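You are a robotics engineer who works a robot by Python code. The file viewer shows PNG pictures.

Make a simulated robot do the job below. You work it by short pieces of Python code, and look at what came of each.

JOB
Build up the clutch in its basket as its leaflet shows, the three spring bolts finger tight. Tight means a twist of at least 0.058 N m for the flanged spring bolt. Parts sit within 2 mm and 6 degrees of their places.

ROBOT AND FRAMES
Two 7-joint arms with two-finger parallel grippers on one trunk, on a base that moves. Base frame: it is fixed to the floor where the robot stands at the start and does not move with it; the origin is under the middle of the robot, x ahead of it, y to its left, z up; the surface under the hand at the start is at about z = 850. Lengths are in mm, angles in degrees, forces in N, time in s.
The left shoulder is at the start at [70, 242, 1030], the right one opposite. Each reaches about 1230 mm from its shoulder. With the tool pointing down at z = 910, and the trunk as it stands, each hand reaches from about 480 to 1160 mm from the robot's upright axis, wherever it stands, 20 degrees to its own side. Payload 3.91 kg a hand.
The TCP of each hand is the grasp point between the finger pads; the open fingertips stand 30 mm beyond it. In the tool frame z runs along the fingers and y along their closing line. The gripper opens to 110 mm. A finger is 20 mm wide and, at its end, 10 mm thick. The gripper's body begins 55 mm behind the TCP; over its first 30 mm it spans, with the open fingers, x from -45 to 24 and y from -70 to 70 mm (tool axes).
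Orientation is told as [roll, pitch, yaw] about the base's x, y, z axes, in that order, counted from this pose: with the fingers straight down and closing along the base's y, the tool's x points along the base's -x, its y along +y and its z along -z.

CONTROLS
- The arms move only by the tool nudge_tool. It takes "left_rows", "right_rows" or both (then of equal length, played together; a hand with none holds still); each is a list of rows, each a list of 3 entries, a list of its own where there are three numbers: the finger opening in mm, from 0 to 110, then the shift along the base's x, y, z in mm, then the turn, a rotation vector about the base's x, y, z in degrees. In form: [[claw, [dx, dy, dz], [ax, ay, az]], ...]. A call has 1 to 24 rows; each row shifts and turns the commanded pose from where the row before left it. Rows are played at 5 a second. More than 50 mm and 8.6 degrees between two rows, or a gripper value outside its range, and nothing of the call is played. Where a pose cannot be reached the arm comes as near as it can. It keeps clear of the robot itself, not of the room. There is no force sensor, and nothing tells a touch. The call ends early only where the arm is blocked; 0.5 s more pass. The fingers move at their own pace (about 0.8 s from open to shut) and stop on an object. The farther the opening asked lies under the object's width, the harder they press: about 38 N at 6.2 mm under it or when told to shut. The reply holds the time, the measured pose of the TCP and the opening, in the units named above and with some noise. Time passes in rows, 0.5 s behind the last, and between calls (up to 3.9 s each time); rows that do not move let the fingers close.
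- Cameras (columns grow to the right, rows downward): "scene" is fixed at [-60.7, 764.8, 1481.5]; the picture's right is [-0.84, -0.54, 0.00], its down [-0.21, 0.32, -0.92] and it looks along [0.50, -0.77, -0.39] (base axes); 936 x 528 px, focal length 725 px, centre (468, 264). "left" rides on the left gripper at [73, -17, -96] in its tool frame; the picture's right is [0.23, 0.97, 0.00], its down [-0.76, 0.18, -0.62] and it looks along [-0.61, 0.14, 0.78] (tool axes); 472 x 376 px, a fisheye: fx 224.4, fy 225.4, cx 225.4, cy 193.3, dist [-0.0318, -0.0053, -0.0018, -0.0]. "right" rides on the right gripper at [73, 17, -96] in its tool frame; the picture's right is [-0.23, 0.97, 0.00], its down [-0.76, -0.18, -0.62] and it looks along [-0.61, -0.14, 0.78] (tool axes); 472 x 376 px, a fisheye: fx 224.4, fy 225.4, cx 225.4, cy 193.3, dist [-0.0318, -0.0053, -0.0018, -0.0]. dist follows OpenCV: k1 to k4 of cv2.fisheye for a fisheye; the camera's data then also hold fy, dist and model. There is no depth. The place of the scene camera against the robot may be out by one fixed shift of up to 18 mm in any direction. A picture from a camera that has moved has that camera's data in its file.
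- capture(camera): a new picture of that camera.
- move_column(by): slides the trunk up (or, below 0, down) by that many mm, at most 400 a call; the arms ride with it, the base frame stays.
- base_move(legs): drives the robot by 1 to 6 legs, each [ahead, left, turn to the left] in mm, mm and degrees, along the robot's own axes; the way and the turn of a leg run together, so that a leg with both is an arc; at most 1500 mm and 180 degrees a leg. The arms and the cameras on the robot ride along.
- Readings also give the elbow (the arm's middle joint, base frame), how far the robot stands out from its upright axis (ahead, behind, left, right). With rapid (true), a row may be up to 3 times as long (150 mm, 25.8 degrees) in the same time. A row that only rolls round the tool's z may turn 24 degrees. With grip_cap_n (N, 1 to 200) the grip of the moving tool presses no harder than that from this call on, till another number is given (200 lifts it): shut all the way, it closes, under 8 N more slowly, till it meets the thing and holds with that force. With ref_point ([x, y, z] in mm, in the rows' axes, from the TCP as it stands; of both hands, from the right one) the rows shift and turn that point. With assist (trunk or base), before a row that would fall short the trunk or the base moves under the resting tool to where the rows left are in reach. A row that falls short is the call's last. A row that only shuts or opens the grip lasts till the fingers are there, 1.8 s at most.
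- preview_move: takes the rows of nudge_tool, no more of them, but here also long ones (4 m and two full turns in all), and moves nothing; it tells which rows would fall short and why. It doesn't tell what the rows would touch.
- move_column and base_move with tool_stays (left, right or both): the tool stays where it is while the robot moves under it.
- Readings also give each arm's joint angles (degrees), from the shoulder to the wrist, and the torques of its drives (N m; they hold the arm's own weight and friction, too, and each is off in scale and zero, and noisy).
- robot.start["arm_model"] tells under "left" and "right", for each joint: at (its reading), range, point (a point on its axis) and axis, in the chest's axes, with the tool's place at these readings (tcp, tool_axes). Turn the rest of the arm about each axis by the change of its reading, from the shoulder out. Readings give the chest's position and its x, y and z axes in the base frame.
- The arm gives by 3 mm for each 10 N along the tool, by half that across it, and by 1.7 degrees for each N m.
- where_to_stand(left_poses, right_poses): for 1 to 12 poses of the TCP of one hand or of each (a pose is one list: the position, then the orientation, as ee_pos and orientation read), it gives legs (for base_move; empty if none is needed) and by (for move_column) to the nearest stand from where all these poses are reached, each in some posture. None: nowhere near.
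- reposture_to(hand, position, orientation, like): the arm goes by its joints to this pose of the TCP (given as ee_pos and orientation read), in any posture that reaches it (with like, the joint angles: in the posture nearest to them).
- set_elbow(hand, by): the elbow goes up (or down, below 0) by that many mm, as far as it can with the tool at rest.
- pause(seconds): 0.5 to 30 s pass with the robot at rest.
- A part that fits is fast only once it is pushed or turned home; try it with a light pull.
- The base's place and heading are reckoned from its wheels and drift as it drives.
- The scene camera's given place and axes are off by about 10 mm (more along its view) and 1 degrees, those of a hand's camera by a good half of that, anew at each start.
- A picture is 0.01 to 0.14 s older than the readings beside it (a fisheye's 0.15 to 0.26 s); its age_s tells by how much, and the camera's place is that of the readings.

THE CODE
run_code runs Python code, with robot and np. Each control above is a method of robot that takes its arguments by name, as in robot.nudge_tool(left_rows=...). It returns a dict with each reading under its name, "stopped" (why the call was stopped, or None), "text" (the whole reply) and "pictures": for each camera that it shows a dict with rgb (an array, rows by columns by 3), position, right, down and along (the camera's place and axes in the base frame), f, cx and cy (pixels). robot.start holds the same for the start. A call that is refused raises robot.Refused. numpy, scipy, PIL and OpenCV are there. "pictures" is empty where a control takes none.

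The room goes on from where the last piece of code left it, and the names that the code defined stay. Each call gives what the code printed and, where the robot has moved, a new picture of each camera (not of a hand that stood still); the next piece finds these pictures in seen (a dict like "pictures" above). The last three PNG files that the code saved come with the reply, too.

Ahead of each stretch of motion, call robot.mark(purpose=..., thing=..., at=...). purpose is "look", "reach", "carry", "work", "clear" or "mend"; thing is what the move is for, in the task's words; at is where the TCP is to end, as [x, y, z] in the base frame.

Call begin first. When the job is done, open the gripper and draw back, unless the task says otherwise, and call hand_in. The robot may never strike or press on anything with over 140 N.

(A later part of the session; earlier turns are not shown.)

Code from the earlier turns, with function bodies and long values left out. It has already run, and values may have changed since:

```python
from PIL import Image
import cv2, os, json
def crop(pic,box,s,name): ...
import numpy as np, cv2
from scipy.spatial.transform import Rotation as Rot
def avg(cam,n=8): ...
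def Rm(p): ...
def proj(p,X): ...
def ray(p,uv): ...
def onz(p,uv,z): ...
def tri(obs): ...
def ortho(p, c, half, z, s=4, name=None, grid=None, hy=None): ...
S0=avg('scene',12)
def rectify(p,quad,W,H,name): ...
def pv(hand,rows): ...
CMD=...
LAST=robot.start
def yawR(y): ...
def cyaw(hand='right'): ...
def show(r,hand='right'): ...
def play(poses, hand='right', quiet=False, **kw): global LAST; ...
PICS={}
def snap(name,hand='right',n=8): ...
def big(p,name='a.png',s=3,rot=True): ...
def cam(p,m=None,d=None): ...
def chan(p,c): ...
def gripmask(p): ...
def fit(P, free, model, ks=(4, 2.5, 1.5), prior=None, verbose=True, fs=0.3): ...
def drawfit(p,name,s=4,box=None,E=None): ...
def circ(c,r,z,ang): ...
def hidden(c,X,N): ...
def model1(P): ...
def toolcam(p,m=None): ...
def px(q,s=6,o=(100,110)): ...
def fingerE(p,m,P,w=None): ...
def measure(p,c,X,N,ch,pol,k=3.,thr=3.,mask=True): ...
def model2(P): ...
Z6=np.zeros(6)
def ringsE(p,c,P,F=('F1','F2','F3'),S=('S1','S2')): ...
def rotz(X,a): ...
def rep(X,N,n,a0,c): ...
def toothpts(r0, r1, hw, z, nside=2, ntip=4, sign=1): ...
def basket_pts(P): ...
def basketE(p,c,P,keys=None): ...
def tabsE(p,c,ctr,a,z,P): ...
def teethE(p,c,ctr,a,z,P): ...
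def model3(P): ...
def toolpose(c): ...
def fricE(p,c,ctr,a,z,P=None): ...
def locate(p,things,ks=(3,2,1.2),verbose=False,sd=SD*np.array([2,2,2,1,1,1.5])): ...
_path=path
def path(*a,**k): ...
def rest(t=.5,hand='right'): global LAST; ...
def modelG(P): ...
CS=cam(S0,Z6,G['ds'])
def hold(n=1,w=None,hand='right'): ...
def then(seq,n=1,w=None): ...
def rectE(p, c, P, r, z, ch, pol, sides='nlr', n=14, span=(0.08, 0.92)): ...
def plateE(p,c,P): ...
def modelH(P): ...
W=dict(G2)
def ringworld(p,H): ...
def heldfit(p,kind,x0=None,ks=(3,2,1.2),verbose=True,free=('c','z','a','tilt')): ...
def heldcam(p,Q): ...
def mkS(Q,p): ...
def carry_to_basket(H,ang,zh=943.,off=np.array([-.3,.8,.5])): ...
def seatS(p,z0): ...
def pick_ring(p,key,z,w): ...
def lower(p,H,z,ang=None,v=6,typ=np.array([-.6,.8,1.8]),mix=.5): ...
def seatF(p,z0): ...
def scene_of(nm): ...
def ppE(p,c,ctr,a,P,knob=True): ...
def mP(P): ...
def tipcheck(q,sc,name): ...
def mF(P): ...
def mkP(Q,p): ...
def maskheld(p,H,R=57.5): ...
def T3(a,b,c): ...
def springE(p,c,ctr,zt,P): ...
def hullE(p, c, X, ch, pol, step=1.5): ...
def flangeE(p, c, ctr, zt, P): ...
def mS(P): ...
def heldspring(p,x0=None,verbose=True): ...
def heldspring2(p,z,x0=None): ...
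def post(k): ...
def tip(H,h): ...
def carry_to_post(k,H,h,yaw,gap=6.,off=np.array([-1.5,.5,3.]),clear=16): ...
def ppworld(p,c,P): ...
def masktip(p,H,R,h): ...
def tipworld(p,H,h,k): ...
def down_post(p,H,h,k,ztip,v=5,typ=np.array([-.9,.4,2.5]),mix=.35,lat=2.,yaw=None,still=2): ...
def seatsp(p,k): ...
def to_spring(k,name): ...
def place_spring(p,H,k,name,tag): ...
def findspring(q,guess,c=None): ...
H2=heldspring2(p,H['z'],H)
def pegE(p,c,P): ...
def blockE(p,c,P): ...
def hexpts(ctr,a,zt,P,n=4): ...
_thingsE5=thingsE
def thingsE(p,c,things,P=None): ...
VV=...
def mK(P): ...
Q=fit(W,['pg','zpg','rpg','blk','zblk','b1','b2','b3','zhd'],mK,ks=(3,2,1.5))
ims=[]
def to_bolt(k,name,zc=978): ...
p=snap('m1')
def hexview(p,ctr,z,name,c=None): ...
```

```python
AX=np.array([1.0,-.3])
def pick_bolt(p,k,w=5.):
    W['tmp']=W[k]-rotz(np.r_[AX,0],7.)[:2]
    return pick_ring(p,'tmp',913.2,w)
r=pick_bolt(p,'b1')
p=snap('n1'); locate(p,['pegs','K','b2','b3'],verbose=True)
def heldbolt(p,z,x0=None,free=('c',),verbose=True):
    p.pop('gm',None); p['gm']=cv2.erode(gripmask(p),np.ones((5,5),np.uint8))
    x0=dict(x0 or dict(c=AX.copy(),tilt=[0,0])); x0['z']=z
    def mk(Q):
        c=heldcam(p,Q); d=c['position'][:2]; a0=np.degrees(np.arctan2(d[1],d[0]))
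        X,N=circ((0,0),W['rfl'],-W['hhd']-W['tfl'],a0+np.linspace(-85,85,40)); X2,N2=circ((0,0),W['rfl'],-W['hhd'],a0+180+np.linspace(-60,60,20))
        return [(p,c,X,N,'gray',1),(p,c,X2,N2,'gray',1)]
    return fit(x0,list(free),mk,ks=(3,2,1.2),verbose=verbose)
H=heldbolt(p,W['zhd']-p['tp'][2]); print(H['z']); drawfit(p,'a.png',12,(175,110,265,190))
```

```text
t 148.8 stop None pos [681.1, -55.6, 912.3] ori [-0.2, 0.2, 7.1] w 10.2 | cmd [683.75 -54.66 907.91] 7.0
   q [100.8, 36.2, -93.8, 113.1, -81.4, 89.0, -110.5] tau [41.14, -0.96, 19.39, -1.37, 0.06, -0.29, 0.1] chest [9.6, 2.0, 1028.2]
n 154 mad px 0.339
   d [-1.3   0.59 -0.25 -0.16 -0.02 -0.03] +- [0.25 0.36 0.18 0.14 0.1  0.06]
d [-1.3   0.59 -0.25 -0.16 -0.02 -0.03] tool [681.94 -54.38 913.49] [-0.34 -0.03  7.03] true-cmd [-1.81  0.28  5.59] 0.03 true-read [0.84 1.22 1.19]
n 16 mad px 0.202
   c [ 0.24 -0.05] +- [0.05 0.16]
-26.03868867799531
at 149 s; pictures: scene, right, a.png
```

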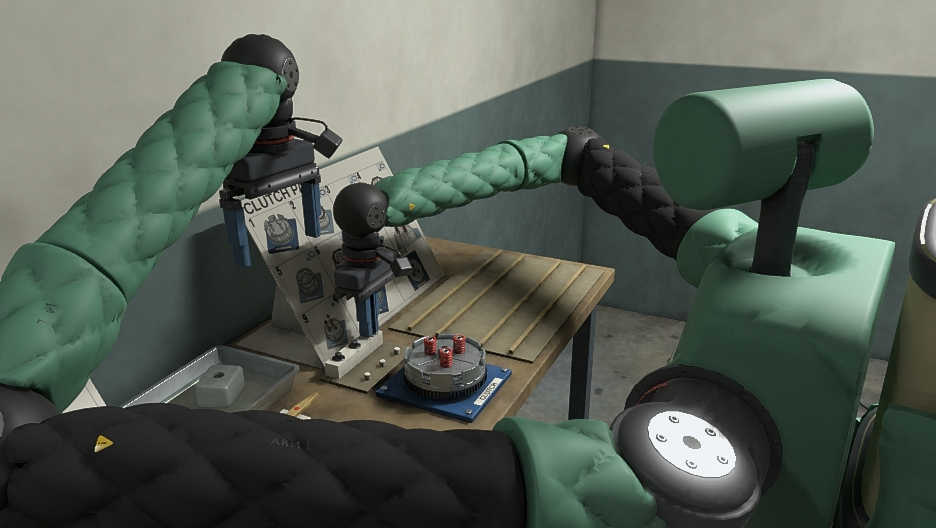

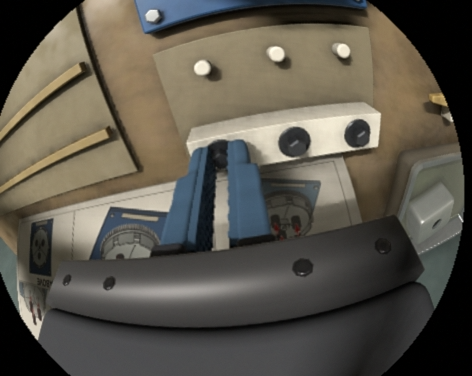

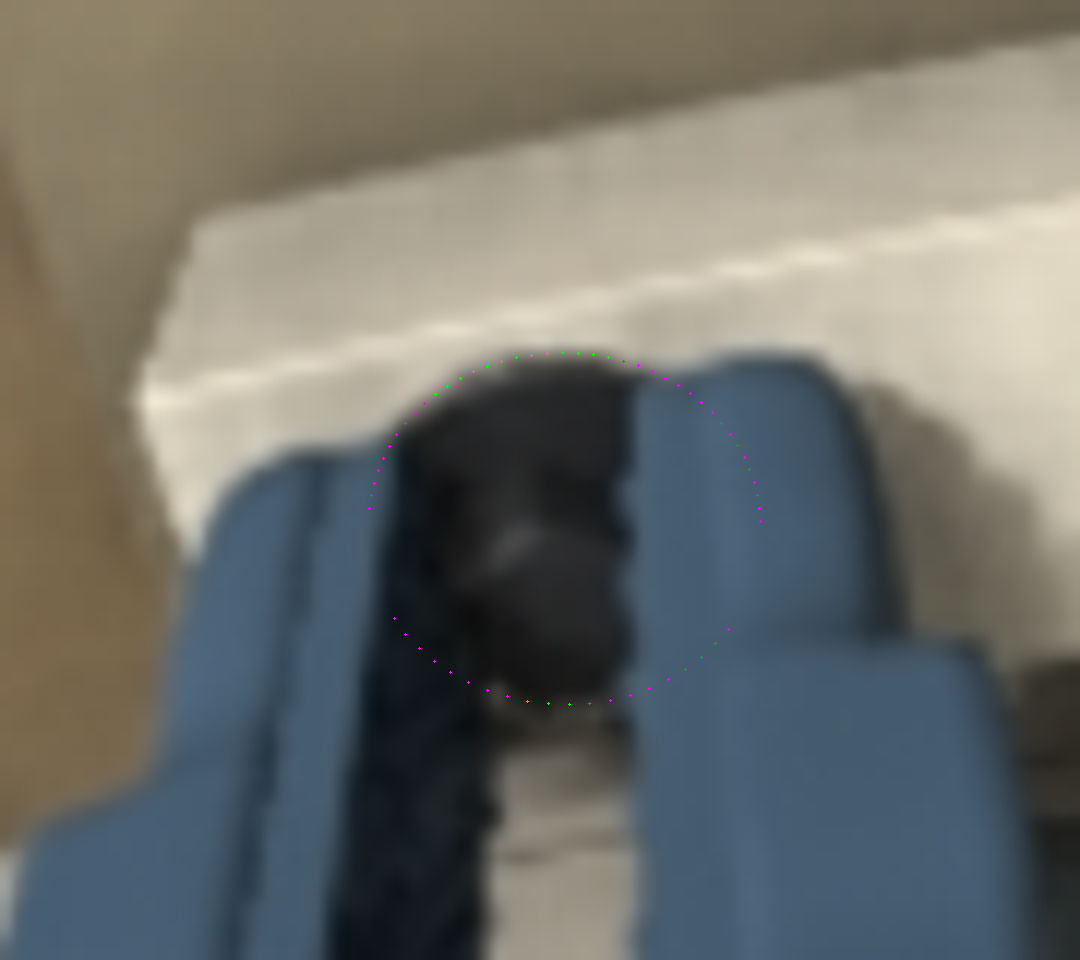

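```python
c0=CMD['right']['p'].copy(); T=np.r_[post('C'),985.]-np.array([-.8,.3,2.5])-rotz(np.r_[.5,0,0],67)
pv('right',[[5,[0,0,70],[0,0,0]],[5,list(T-c0-[0,0,70]),[0,0,60]],[5,[0,0,-20],[0,0,0]],[5,[0,0,0],[0,0,-100]],[5,[0,0,0],[0,0,-100]],[5,[0,0,0],[0,0,-100]]])
robot.mark(purpose='carry',thing='first spring bolt',at=[535,-27,965])
r=play(then(path([[c0[0],c0[1],975],T+[0,0,12],T],yaw=67,rad=22,v=26,yr=(.22,.95)),2))
p=snap('o1'); sc=avg('scene',6); p['scene']=sc; crop(sc,(405,305,465,365),16,'a.png'); crop(p,(175,100,265,190),12,'b.png')
p.pop('gm',None); masktip(p,dict(c=[.5,0],z=H['z']-7.5,tilt=[0,0]),10.2,18); locate(p,['Pl','Bw','Bp','PP'],verbose=True); drawfit(p,'c.png',4,(80,0,380,250))
```

```text
every row is in reach
t 152.1 stop None pos [534.7, -27.7, 984.6] ori [0.1, 0.1, 67.0] w 10.2 | cmd [535.59 -27.92 982.5 ] 67.0
   q [102.9, 35.6, -84.0, 127.9, -73.8, 94.0, -153.5] tau [39.67, -0.79, 19.03, -3.32, 0.24, -0.07, 0.08] chest [9.3, 2.9, 1027.2]
n 340 mad px 0.296
   d [ 0.41 -0.41 -0.03  0.04  0.15 -0.14] +- [0.18 0.17 0.1  0.05 0.05 0.05]
d [ 0.41 -0.41 -0.03  0.04  0.15 -0.14] tool [535.44 -28.72 985.23] [ 2.000e-01 -1.000e-02  6.685e+01] true-cmd [-0.15 -0.81  2.73] -0.15 true-read [ 0.74 -1.02  0.63]
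at 152 s; pictures: scene, right, a.png, b.png, c.png
```

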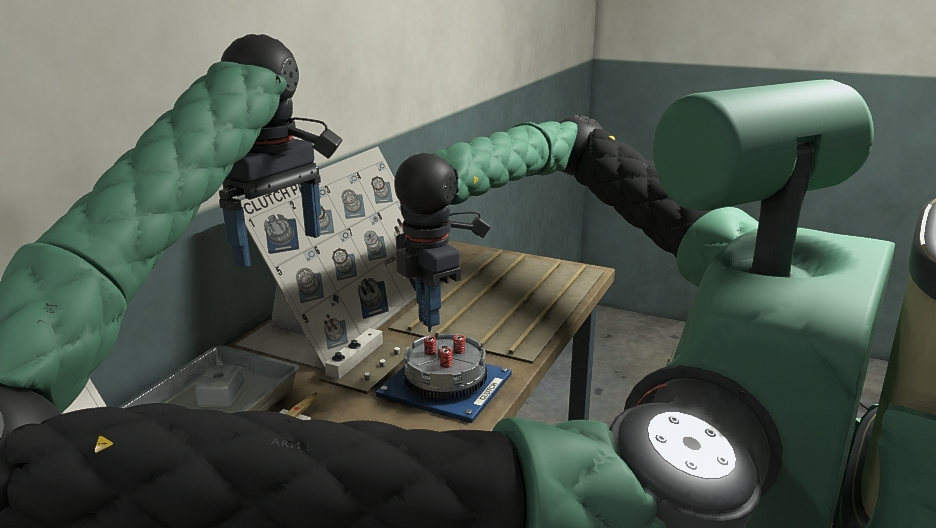

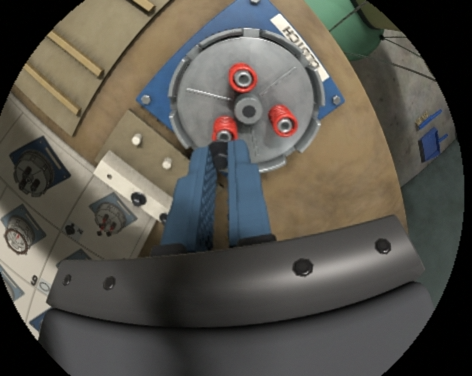

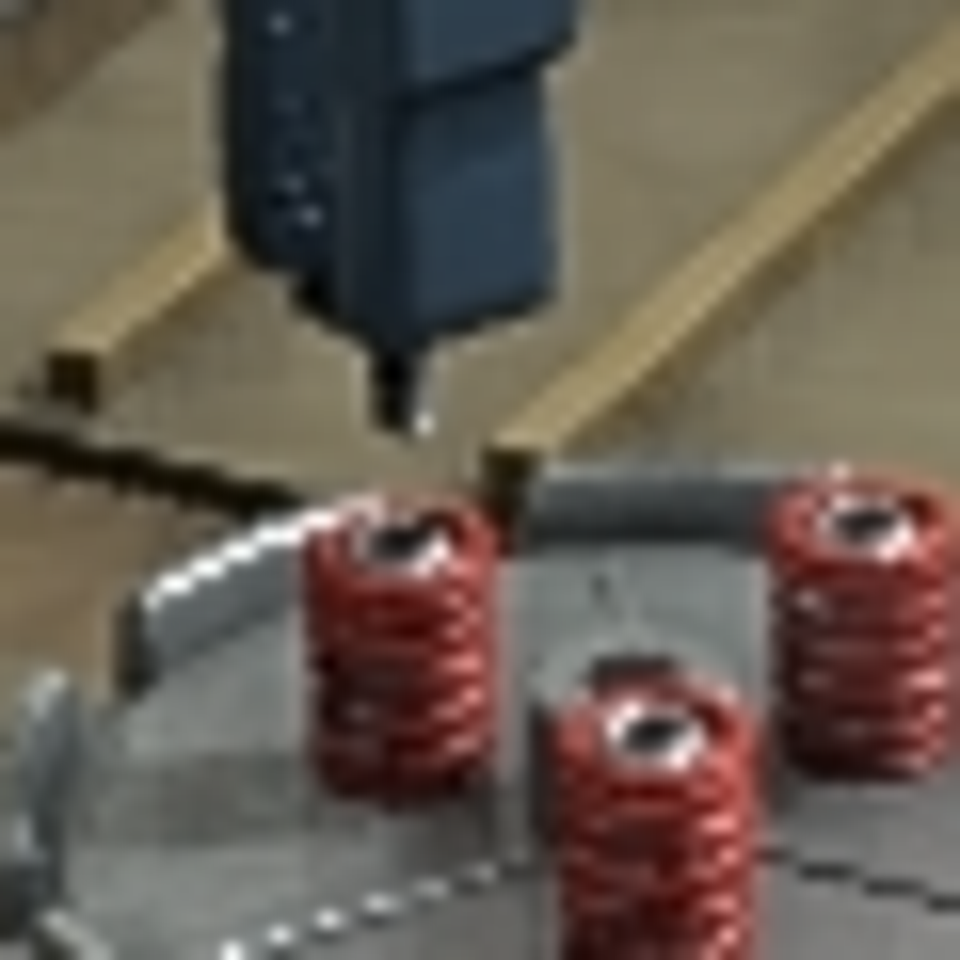

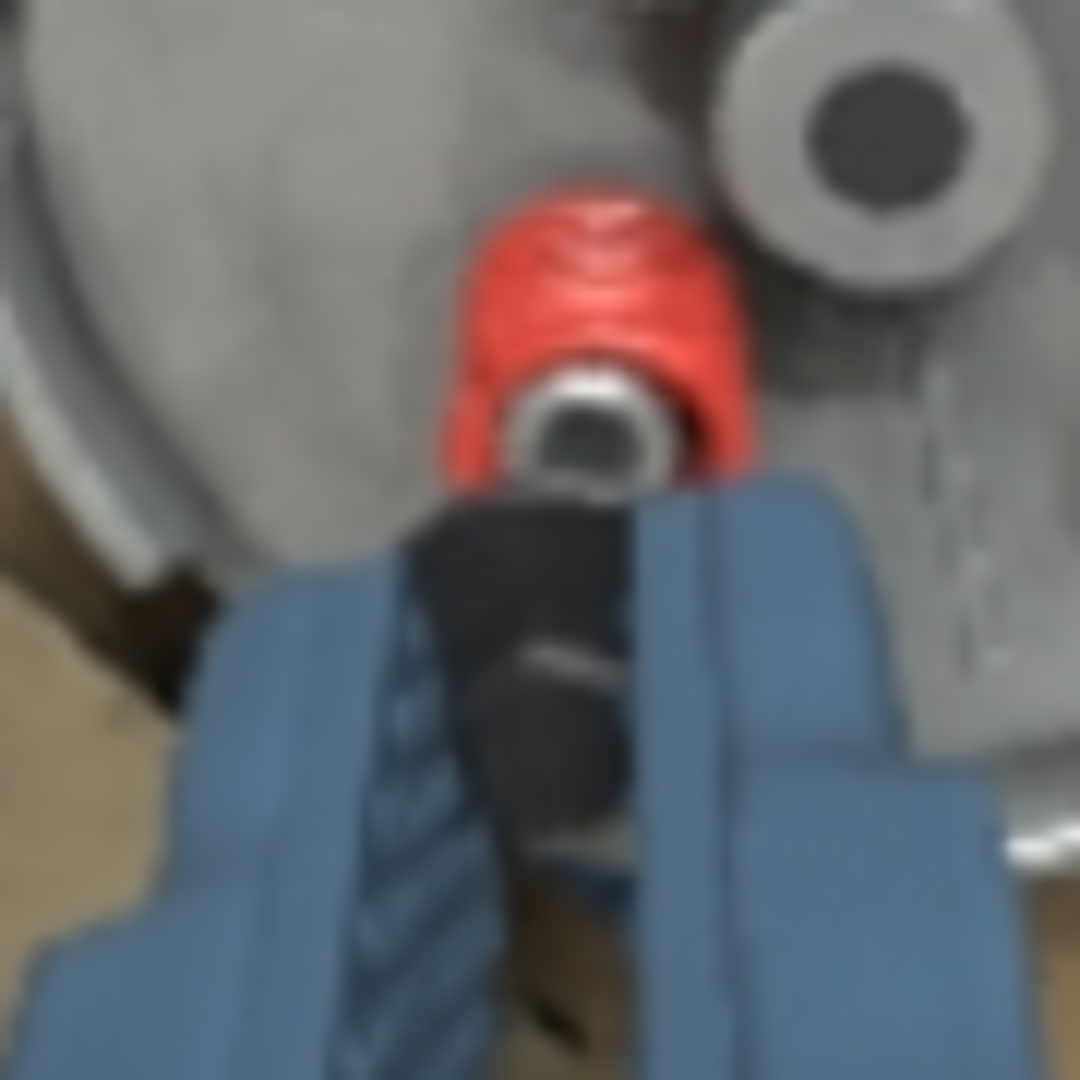

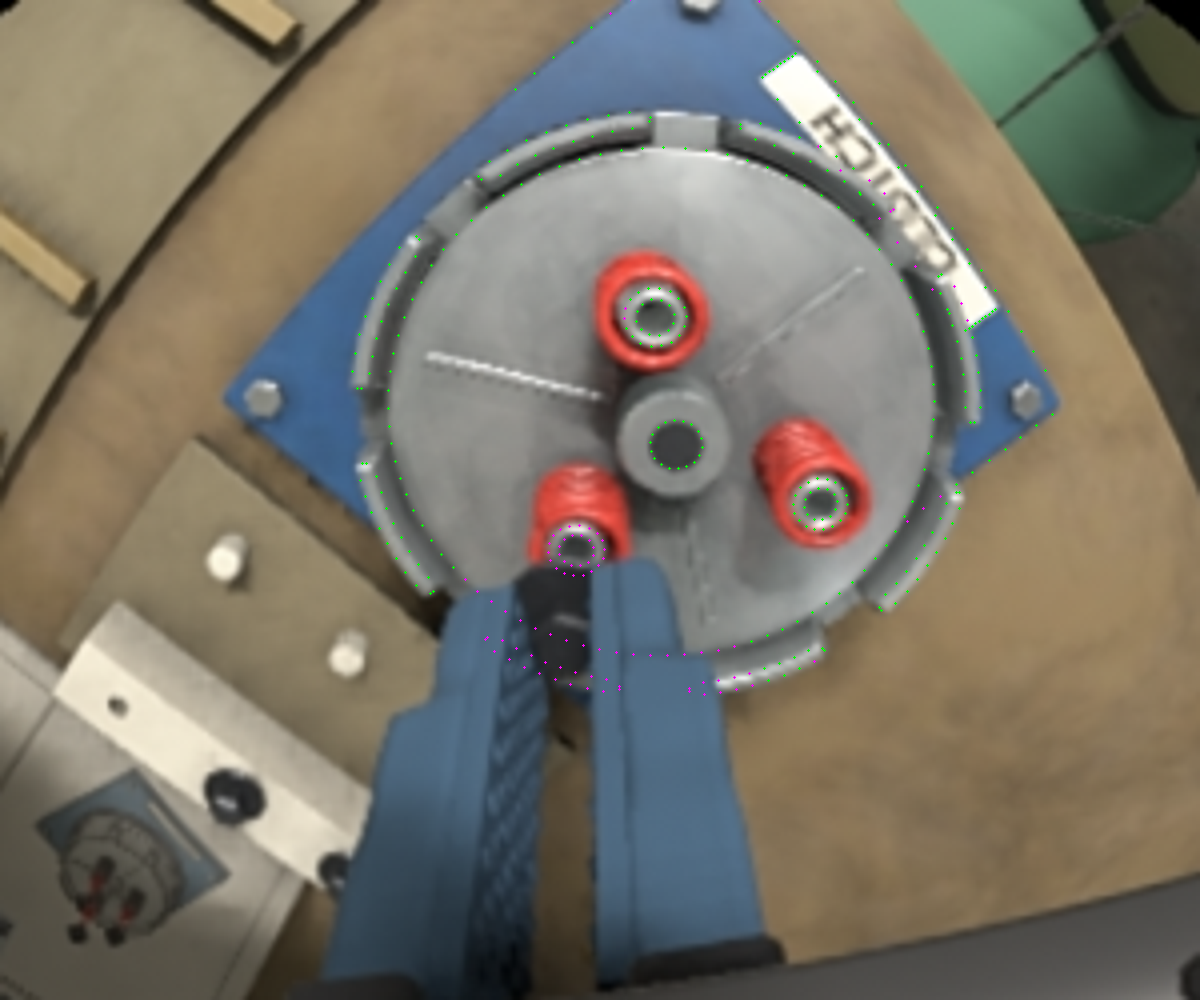

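```python
def boltpts(H,L=12.):
    an=np.arange(0,360,8.)
    X=[circ((0,0),W['rfl'],-W['hhd']-W['tfl'],an)[0],hexpts((0,0),30.,0.,W,7)[0],circ((0,0),3,-W['hhd']-W['tfl']-L,an[::3])[0]]
    return np.concatenate(X)
def gam(p):
    q=dict(p); q['rgb']=np.clip((p['rgbf']/255.)**.55*300,0,255).astype(np.uint8); return q
ims=[]
for nm in ('n1','o1'):
    q=gam(PICS[nm]); drawfit(q,'t.png',16,(198,128,244,180),E=[(q,heldcam(q,H),boltpts(H))]); ims.append(np.array(Image.open('t.png')))
Image.fromarray(np.hstack(ims)).save('a.png')
cs=cam(sc,Z6,W['ds']); R=Rot.from_euler('xyz',p['te'],degrees=True)
Xw=p['tp']+R.apply(boltpts(H)+np.r_[H['c'],H['z']])
drawfit(sc,'b.png',22,(410,310,452,352),E=[(sc,cs,Xw),(sc,cs,circ(post('C'),3.1,W['zp'],np.arange(0,360,30.))[0])]); os.remove('t.png')
```

```text
at 152 s; pictures: a.png, b.png
```

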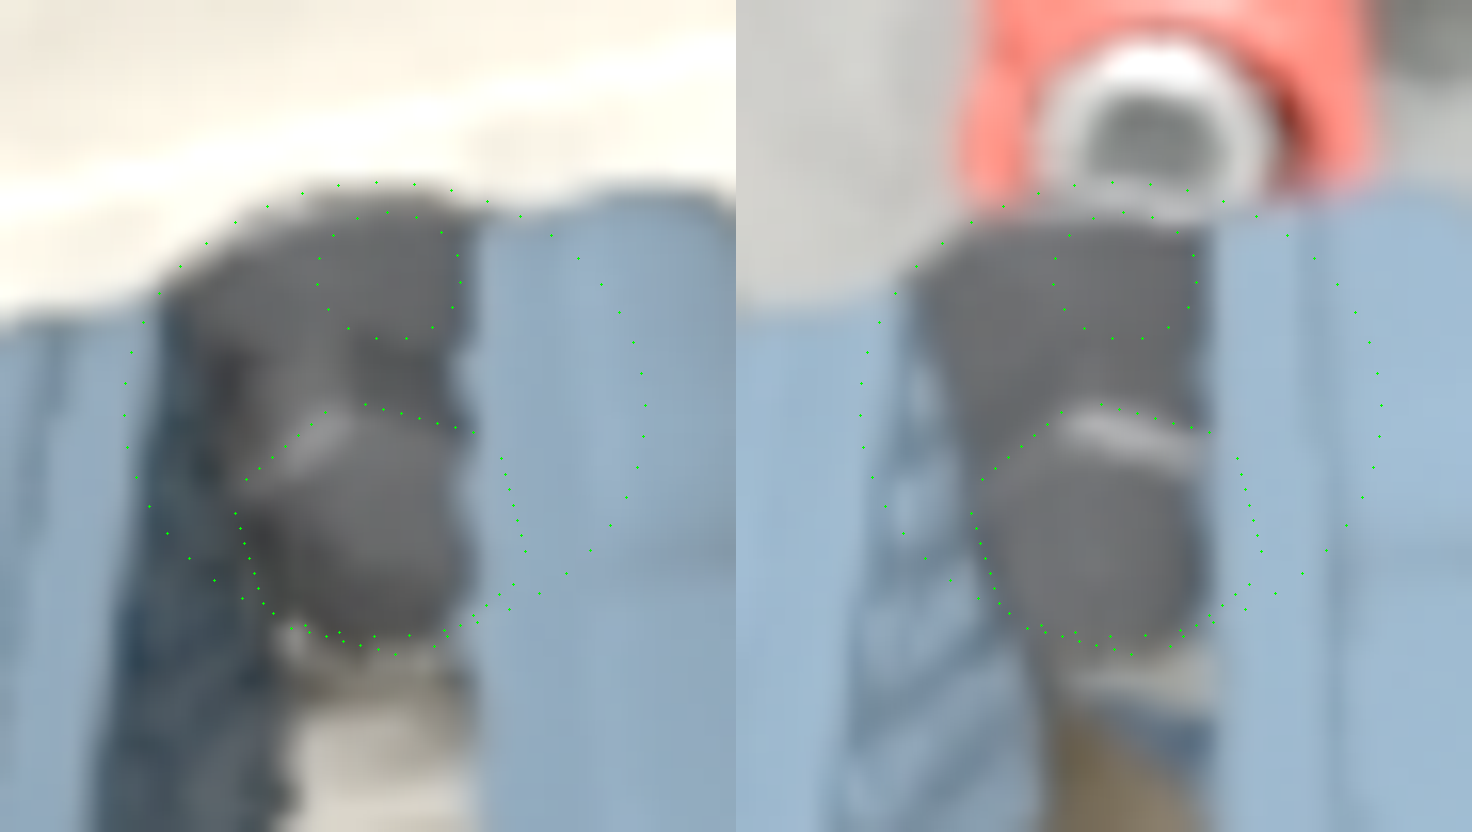

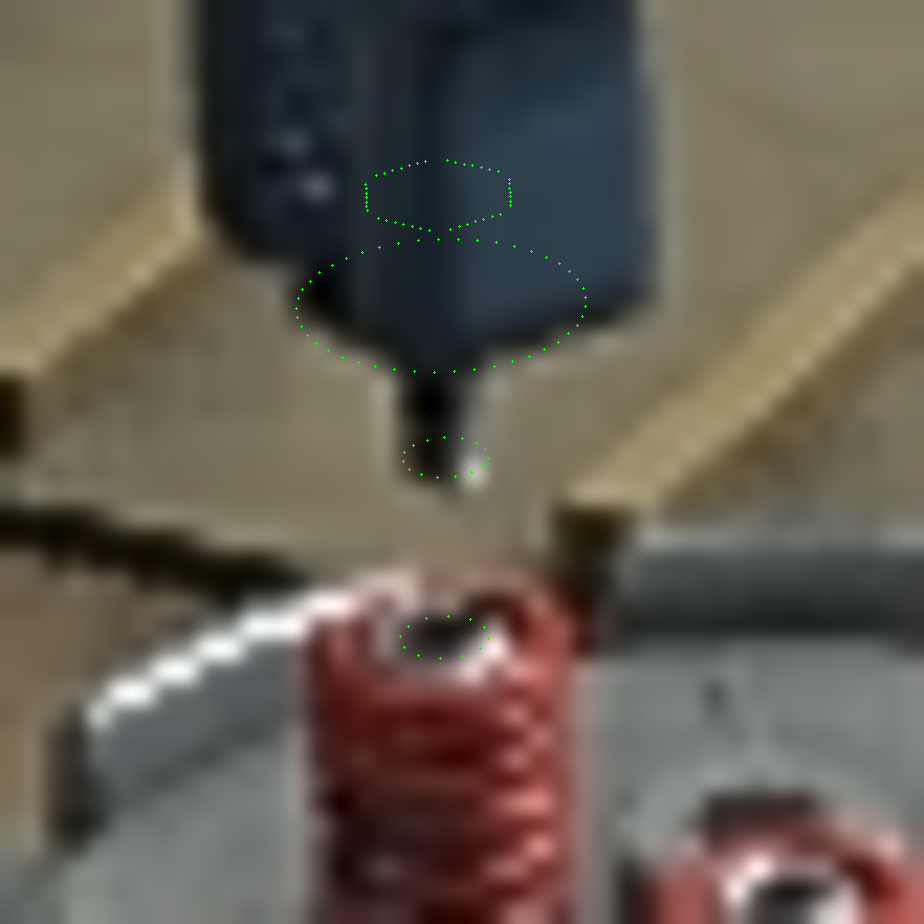

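```python
LB=W['hhd']+W['tfl']+13.3
H=dict(c=np.array([.6,-.2]),z=H['z'],tilt=np.zeros(2))
r=down_post(p,H,LB,'C',926.8,mix=.15,lat=3.,typ=np.array([-.3,0,2.3]))
def locB(name,Hh=None,verbose=False):
    p=snap(name); p.pop('gm',None); Hh=Hh or H
    masktip(p,dict(c=Hh['c'],z=Hh['z']-7.5,tilt=[0,0]),10.5,3); locate(p,['Pl','Bw','Bp','PP'],verbose=verbose); return p
p=locB('o1b'); tipworld(p,H,LB,'C'); sc=avg('scene',6)
def scenebolt(p,H,k,name,sc=None):
    sc=sc or avg('scene',6); cs=cam(sc,Z6,W['ds']); R=Rot.from_euler('xyz',p['te'],degrees=True); u=proj(cs,np.r_[post(k),930]).astype(int)
    drawfit(sc,name,22,(u[0]-21,u[1]-21,u[0]+21,u[1]+21),E=[(sc,cs,p['tp']+R.apply(boltpts(H,13.3)+np.r_[H['c'],H['z']])),(sc,cs,circ(post(k),3.1,W['zp'],np.arange(0,360,30.))[0])])
scenebolt(p,H,'C','a.png',sc)
```

```text
tip [535.71 -28.17 937.27] err [ 0.73 -1.01]
t 153.2 stop None pos [532.9, -27.2, 975.1] ori [0.1, 0.1, 66.9] w 10.2 | cmd [534.88 -27.02 972.09] 67.0
   q [102.2, 35.6, -84.4, 128.4, -74.8, 93.5, -153.1] tau [38.48, -1.85, 18.18, -4.7, 0.28, -0.17, 0.05] chest [9.2, 2.9, 1027.2]
d [ 0.75 -0.37 -0.07 -0.02  0.12 -0.05] tool [533.93 -27.67 974.11] [2.200e-01 6.000e-02 6.684e+01] true-cmd [-0.96 -0.65  2.01] -0.16 true-read [ 1.03 -0.47 -0.99]
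tip [534.16 -27.17 926.15] err [-0.82 -0.02]
at 153 s; pictures: scene, right, a.png
```

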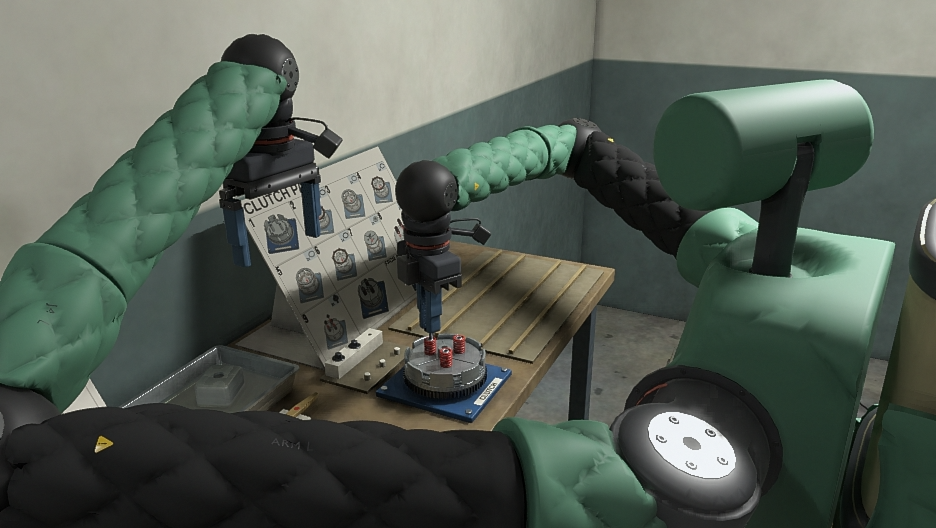

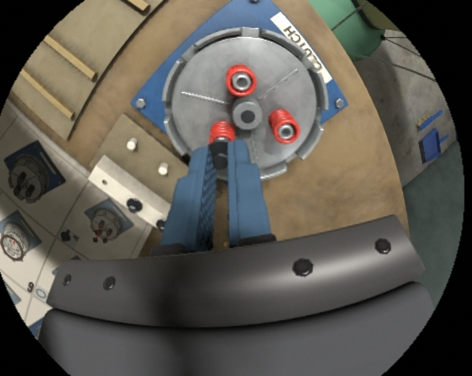

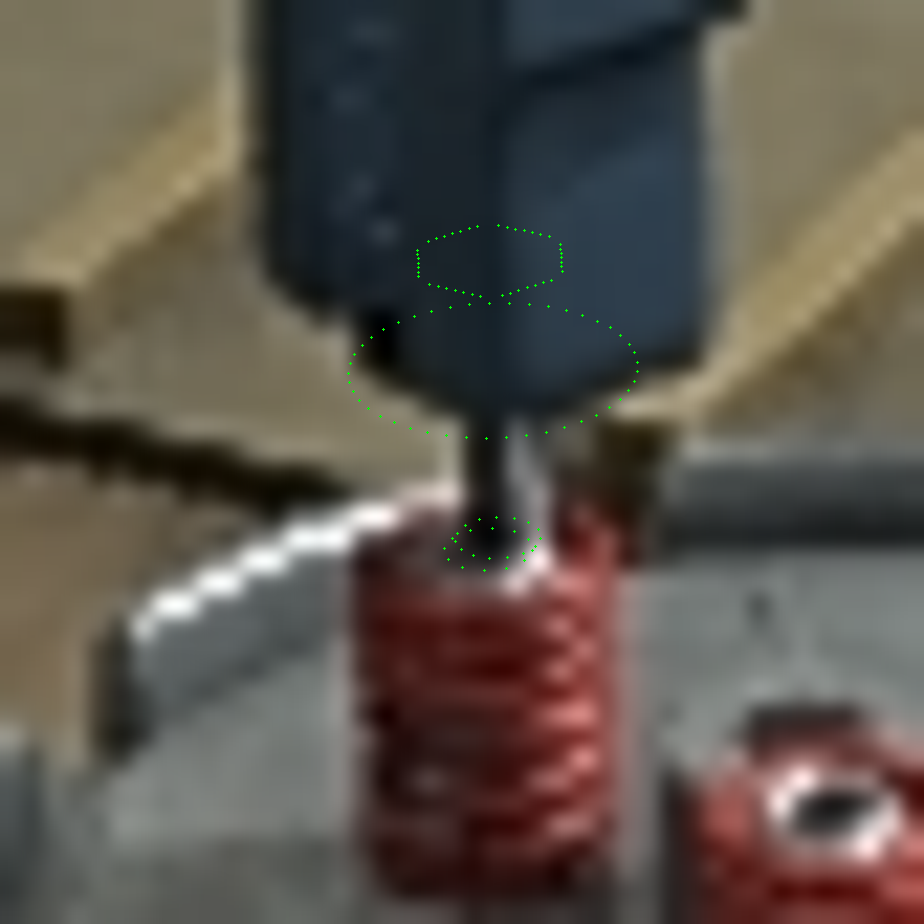

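```python
import inspect
p=locB('o1c'); X=tipworld(p,H,LB,'C')
print(LAST['text'])
crop(p,(130,130,330,330),4.5,'b.png')
scenebolt(p,H,'C','a.png')
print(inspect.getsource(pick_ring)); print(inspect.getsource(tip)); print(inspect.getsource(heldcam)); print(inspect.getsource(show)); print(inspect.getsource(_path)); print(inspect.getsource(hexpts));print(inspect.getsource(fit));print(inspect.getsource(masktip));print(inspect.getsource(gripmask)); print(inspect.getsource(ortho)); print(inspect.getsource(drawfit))
print({k:v for k,v in W.items()})
```

```text
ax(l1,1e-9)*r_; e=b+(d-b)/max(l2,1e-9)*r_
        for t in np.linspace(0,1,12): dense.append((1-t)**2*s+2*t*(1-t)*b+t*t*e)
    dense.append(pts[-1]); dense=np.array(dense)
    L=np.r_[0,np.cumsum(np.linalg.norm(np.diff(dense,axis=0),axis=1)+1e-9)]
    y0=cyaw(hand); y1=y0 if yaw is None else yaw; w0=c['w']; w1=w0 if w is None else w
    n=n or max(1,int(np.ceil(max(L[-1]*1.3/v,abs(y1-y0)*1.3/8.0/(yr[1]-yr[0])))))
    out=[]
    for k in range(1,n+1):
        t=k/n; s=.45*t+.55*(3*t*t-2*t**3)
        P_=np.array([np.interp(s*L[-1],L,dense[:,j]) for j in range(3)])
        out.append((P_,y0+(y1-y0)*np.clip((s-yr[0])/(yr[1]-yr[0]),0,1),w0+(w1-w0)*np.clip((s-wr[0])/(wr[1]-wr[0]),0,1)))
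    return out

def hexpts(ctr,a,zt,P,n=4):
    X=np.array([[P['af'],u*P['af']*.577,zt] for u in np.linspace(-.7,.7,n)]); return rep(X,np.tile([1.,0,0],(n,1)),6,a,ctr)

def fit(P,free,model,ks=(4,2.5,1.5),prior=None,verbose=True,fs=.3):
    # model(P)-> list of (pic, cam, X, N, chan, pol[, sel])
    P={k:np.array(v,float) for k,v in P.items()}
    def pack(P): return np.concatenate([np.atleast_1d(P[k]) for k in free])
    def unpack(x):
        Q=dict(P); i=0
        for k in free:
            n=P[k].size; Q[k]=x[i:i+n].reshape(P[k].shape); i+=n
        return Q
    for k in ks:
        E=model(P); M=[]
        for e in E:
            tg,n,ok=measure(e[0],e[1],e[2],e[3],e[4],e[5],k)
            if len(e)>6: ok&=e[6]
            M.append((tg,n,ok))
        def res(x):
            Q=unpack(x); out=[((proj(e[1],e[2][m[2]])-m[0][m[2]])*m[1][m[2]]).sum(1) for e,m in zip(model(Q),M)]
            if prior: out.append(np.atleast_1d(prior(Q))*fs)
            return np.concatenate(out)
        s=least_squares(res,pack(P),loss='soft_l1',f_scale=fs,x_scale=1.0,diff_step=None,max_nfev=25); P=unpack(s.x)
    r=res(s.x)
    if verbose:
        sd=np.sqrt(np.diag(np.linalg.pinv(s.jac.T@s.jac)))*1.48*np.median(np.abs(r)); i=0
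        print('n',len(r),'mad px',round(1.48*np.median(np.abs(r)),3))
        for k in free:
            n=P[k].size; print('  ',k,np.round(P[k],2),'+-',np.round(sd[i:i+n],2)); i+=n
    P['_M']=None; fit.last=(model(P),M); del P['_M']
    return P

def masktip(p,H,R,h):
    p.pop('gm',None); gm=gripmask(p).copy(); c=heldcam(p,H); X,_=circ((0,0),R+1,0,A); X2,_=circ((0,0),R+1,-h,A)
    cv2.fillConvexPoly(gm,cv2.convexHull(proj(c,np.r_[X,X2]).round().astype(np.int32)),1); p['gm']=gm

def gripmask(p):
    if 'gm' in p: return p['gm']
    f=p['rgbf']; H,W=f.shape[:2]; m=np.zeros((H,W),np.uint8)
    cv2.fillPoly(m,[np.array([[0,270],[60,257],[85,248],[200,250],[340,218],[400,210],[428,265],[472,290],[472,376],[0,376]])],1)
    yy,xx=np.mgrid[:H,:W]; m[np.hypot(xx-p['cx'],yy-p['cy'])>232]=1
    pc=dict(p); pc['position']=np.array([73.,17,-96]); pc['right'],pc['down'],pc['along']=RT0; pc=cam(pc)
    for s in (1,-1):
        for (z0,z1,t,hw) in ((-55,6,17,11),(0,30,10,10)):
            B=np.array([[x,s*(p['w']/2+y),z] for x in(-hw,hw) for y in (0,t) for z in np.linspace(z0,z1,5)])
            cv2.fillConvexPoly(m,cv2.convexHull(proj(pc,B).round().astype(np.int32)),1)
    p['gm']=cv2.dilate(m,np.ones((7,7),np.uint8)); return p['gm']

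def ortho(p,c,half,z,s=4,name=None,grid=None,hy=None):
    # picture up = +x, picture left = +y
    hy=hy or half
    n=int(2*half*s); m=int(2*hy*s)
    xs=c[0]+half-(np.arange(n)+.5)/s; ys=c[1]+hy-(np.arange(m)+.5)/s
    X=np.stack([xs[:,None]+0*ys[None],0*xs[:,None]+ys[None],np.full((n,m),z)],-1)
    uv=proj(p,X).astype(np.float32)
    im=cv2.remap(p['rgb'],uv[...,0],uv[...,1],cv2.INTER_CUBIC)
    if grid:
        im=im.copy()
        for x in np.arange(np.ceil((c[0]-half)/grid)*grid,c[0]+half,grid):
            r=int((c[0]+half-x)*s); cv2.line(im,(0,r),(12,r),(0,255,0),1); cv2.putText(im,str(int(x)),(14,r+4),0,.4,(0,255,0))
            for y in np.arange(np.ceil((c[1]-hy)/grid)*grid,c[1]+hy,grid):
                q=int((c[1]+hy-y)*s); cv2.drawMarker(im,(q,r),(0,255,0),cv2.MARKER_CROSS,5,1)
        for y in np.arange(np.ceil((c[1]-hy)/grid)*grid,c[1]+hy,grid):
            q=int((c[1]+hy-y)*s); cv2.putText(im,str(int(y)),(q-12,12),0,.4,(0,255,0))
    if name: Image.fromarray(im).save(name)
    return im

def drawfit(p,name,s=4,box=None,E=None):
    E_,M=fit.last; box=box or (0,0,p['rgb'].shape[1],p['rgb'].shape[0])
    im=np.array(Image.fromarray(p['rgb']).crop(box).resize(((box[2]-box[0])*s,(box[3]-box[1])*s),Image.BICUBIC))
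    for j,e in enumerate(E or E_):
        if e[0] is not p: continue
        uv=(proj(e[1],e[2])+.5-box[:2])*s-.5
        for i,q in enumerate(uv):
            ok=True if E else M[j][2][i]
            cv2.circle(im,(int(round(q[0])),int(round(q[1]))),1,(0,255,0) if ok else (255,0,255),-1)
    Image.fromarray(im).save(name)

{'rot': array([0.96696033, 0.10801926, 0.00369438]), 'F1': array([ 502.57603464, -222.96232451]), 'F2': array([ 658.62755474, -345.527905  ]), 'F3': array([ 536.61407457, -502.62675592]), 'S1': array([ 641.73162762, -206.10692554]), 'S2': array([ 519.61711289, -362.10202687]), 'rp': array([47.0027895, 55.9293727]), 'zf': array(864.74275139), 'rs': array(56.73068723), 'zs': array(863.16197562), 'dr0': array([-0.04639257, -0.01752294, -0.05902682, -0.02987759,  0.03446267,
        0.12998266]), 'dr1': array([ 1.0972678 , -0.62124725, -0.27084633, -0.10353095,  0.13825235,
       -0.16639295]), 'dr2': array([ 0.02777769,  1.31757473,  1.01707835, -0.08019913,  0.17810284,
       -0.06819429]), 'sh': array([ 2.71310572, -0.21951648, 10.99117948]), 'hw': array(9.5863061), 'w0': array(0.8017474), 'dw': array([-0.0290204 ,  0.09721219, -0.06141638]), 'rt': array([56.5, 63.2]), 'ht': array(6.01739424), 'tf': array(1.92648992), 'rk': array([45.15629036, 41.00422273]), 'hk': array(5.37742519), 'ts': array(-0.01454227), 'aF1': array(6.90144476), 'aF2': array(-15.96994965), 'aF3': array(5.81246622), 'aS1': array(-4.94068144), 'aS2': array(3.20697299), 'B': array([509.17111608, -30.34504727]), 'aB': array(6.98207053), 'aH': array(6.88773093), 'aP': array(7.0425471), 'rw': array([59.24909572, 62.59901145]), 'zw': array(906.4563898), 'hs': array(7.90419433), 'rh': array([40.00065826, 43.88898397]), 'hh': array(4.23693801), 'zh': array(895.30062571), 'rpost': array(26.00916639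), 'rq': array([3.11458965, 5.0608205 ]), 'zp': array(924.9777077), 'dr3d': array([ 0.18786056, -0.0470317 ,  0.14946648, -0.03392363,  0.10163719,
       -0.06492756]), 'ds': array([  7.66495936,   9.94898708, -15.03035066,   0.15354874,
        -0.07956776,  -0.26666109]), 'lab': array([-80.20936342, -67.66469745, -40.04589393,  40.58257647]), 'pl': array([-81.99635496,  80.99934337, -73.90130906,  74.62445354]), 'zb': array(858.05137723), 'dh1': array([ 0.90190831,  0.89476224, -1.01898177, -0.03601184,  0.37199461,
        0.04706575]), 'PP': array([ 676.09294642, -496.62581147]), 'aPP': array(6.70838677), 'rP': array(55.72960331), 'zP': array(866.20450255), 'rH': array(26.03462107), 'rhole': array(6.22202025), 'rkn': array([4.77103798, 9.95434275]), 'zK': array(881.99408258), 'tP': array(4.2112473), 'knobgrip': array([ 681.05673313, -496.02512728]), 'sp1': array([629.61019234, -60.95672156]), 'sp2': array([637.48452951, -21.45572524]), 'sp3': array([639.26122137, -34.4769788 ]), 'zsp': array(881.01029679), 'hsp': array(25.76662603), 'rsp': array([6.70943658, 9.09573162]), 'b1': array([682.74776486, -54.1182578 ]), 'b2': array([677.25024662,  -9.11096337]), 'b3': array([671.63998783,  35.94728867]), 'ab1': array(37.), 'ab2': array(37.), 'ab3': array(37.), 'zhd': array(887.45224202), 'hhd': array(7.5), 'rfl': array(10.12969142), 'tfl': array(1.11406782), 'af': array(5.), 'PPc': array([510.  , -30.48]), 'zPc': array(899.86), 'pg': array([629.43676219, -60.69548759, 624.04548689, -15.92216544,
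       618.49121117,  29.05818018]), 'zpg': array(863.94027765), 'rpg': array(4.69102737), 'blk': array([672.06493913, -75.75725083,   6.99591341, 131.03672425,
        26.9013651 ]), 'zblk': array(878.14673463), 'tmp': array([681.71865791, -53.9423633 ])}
at 153 s; pictures: b.png, a.png
```

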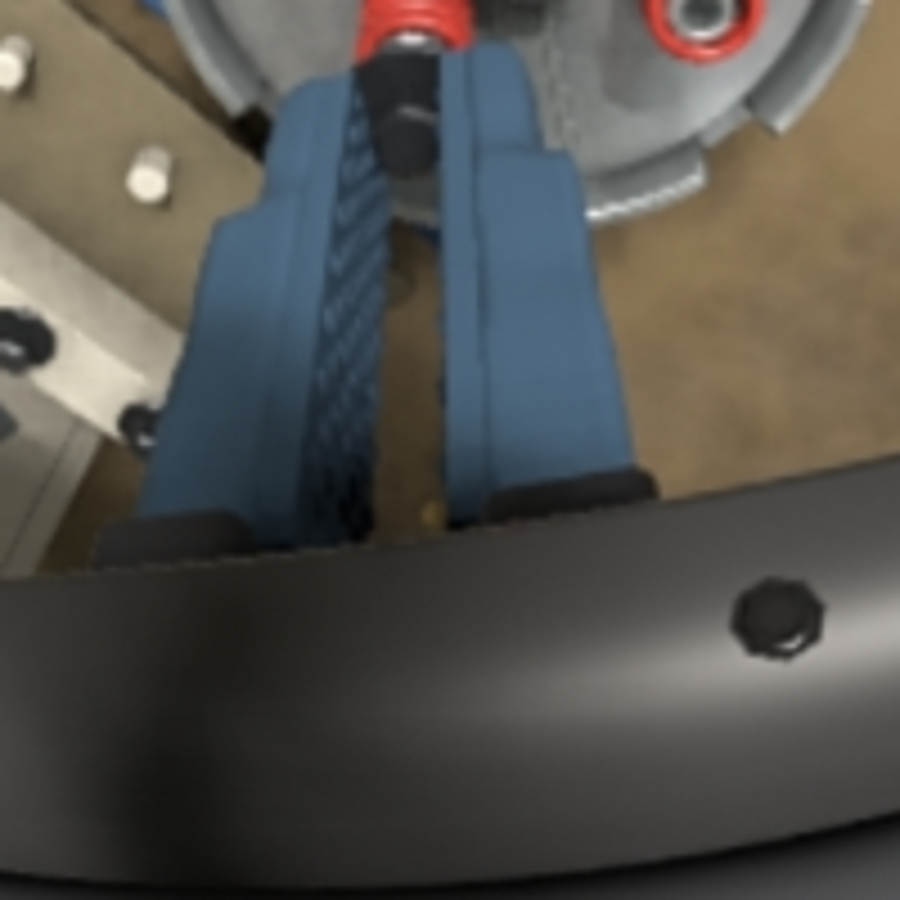

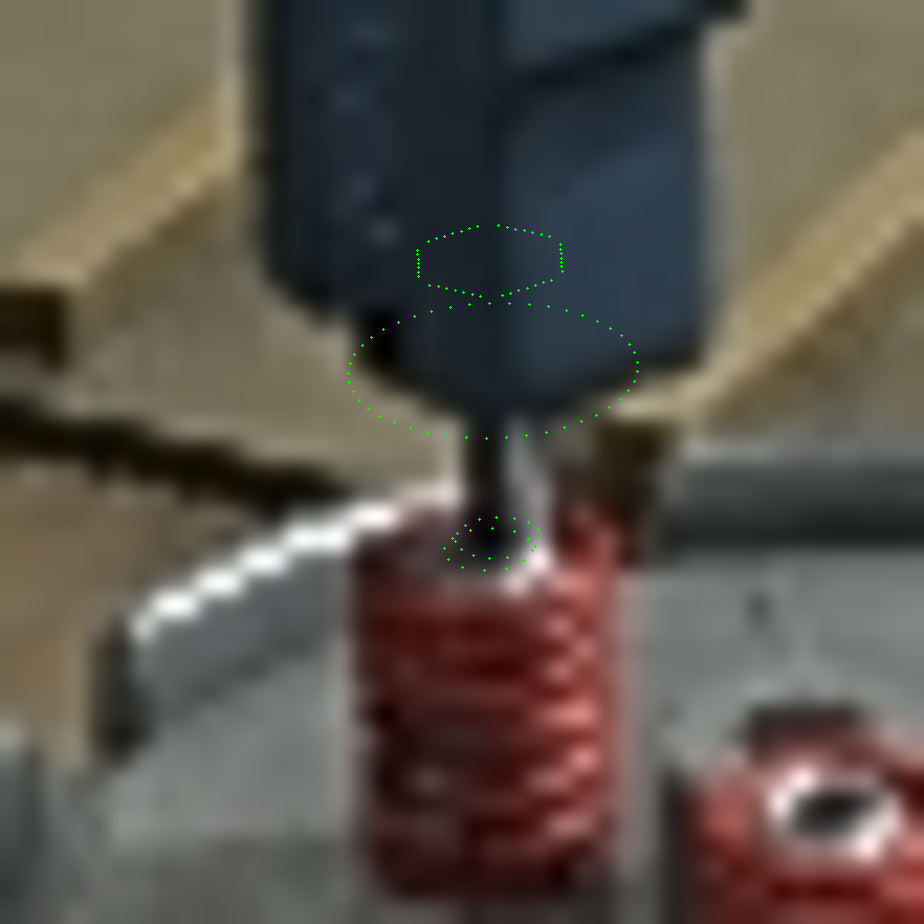

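```python
X=tipworld(p,H,LB,'C'); print(p['tp'],p['te'],p['ee'],p['ori'])
print(LAST['text'])
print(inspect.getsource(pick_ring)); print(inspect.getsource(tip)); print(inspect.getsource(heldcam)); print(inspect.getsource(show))
print([k for k in LAST.keys()])
```

```text
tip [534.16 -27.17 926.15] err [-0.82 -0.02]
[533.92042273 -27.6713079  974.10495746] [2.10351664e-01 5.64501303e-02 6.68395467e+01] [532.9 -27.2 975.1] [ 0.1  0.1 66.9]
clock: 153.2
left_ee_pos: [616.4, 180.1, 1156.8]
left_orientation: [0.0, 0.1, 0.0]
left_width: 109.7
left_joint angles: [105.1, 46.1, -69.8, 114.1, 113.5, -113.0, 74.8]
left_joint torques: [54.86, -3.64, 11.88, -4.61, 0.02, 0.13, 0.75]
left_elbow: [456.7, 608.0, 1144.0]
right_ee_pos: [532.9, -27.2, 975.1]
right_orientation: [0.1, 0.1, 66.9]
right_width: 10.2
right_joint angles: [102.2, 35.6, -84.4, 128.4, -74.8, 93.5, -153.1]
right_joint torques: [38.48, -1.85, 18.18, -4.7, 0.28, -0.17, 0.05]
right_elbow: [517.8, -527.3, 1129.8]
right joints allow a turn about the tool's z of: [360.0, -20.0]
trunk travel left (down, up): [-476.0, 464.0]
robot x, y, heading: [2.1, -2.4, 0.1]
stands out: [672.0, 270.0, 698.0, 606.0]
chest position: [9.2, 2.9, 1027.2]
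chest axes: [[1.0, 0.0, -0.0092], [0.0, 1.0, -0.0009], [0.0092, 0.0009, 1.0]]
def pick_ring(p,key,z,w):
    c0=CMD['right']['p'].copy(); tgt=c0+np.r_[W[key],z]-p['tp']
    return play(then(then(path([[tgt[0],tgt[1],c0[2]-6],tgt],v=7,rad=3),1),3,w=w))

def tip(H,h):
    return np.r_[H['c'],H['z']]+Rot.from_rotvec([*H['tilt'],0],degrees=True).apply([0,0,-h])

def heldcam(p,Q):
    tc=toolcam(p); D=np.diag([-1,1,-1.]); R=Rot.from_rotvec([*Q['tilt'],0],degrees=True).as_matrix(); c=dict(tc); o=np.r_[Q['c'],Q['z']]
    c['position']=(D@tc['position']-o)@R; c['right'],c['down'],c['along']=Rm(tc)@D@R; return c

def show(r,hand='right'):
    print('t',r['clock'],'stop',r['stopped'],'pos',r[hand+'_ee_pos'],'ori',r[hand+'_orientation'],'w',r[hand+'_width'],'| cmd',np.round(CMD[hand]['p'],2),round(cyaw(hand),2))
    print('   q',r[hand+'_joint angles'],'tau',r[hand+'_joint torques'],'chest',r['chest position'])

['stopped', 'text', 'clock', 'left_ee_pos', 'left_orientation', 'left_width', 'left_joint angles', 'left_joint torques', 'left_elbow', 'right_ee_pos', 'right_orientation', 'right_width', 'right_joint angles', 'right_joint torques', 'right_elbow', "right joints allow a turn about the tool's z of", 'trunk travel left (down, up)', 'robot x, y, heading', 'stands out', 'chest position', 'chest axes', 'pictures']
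at 153 s; pictures: none, as the robot has not moved
```

```python
robot.mark(purpose='work',thing='first spring bolt',at=[535,-27,961])
c0=CMD['right']['p'].copy()
seq=[(c0+[.9,0,-.2],67,5),(c0+[.9,0,-1.4],67,5),(c0+[.9,0,-2.8],67,5),(c0+[.9,0,-4.0],67,5)]
play(then(seq,2))
p=locB('i1'); X=tipworld(p,H,LB,'C')
crop(p,(160,90,280,210),7.5,'b.png')
scenebolt(p,H,'C','a.png')
```

```text
t 154.5 stop None pos [535.0, -26.9, 970.4] ori [0.1, 0.1, 66.9] w 10.2 | cmd [535.78 -27.02 968.09] 67.0
   q [102.1, 35.6, -85.1, 128.4, -75.3, 93.0, -153.3] tau [39.49, -0.09, 20.91, -4.2, 0.46, -0.3, 0.05] chest [8.8, 0.4, 1029.1]
d [ 0.22 -1.14  0.42 -0.11  0.16 -0.14] tool [535.3  -27.22 971.1 ] [ 0.16  0.07 66.82] true-cmd [-0.48 -0.2   3.01] -0.18 true-read [ 0.3  -0.32  0.7 ]
tip [535.58 -26.75 923.15] err [0.6 0.4]
at 155 s; pictures: scene, right, b.png, a.png
```

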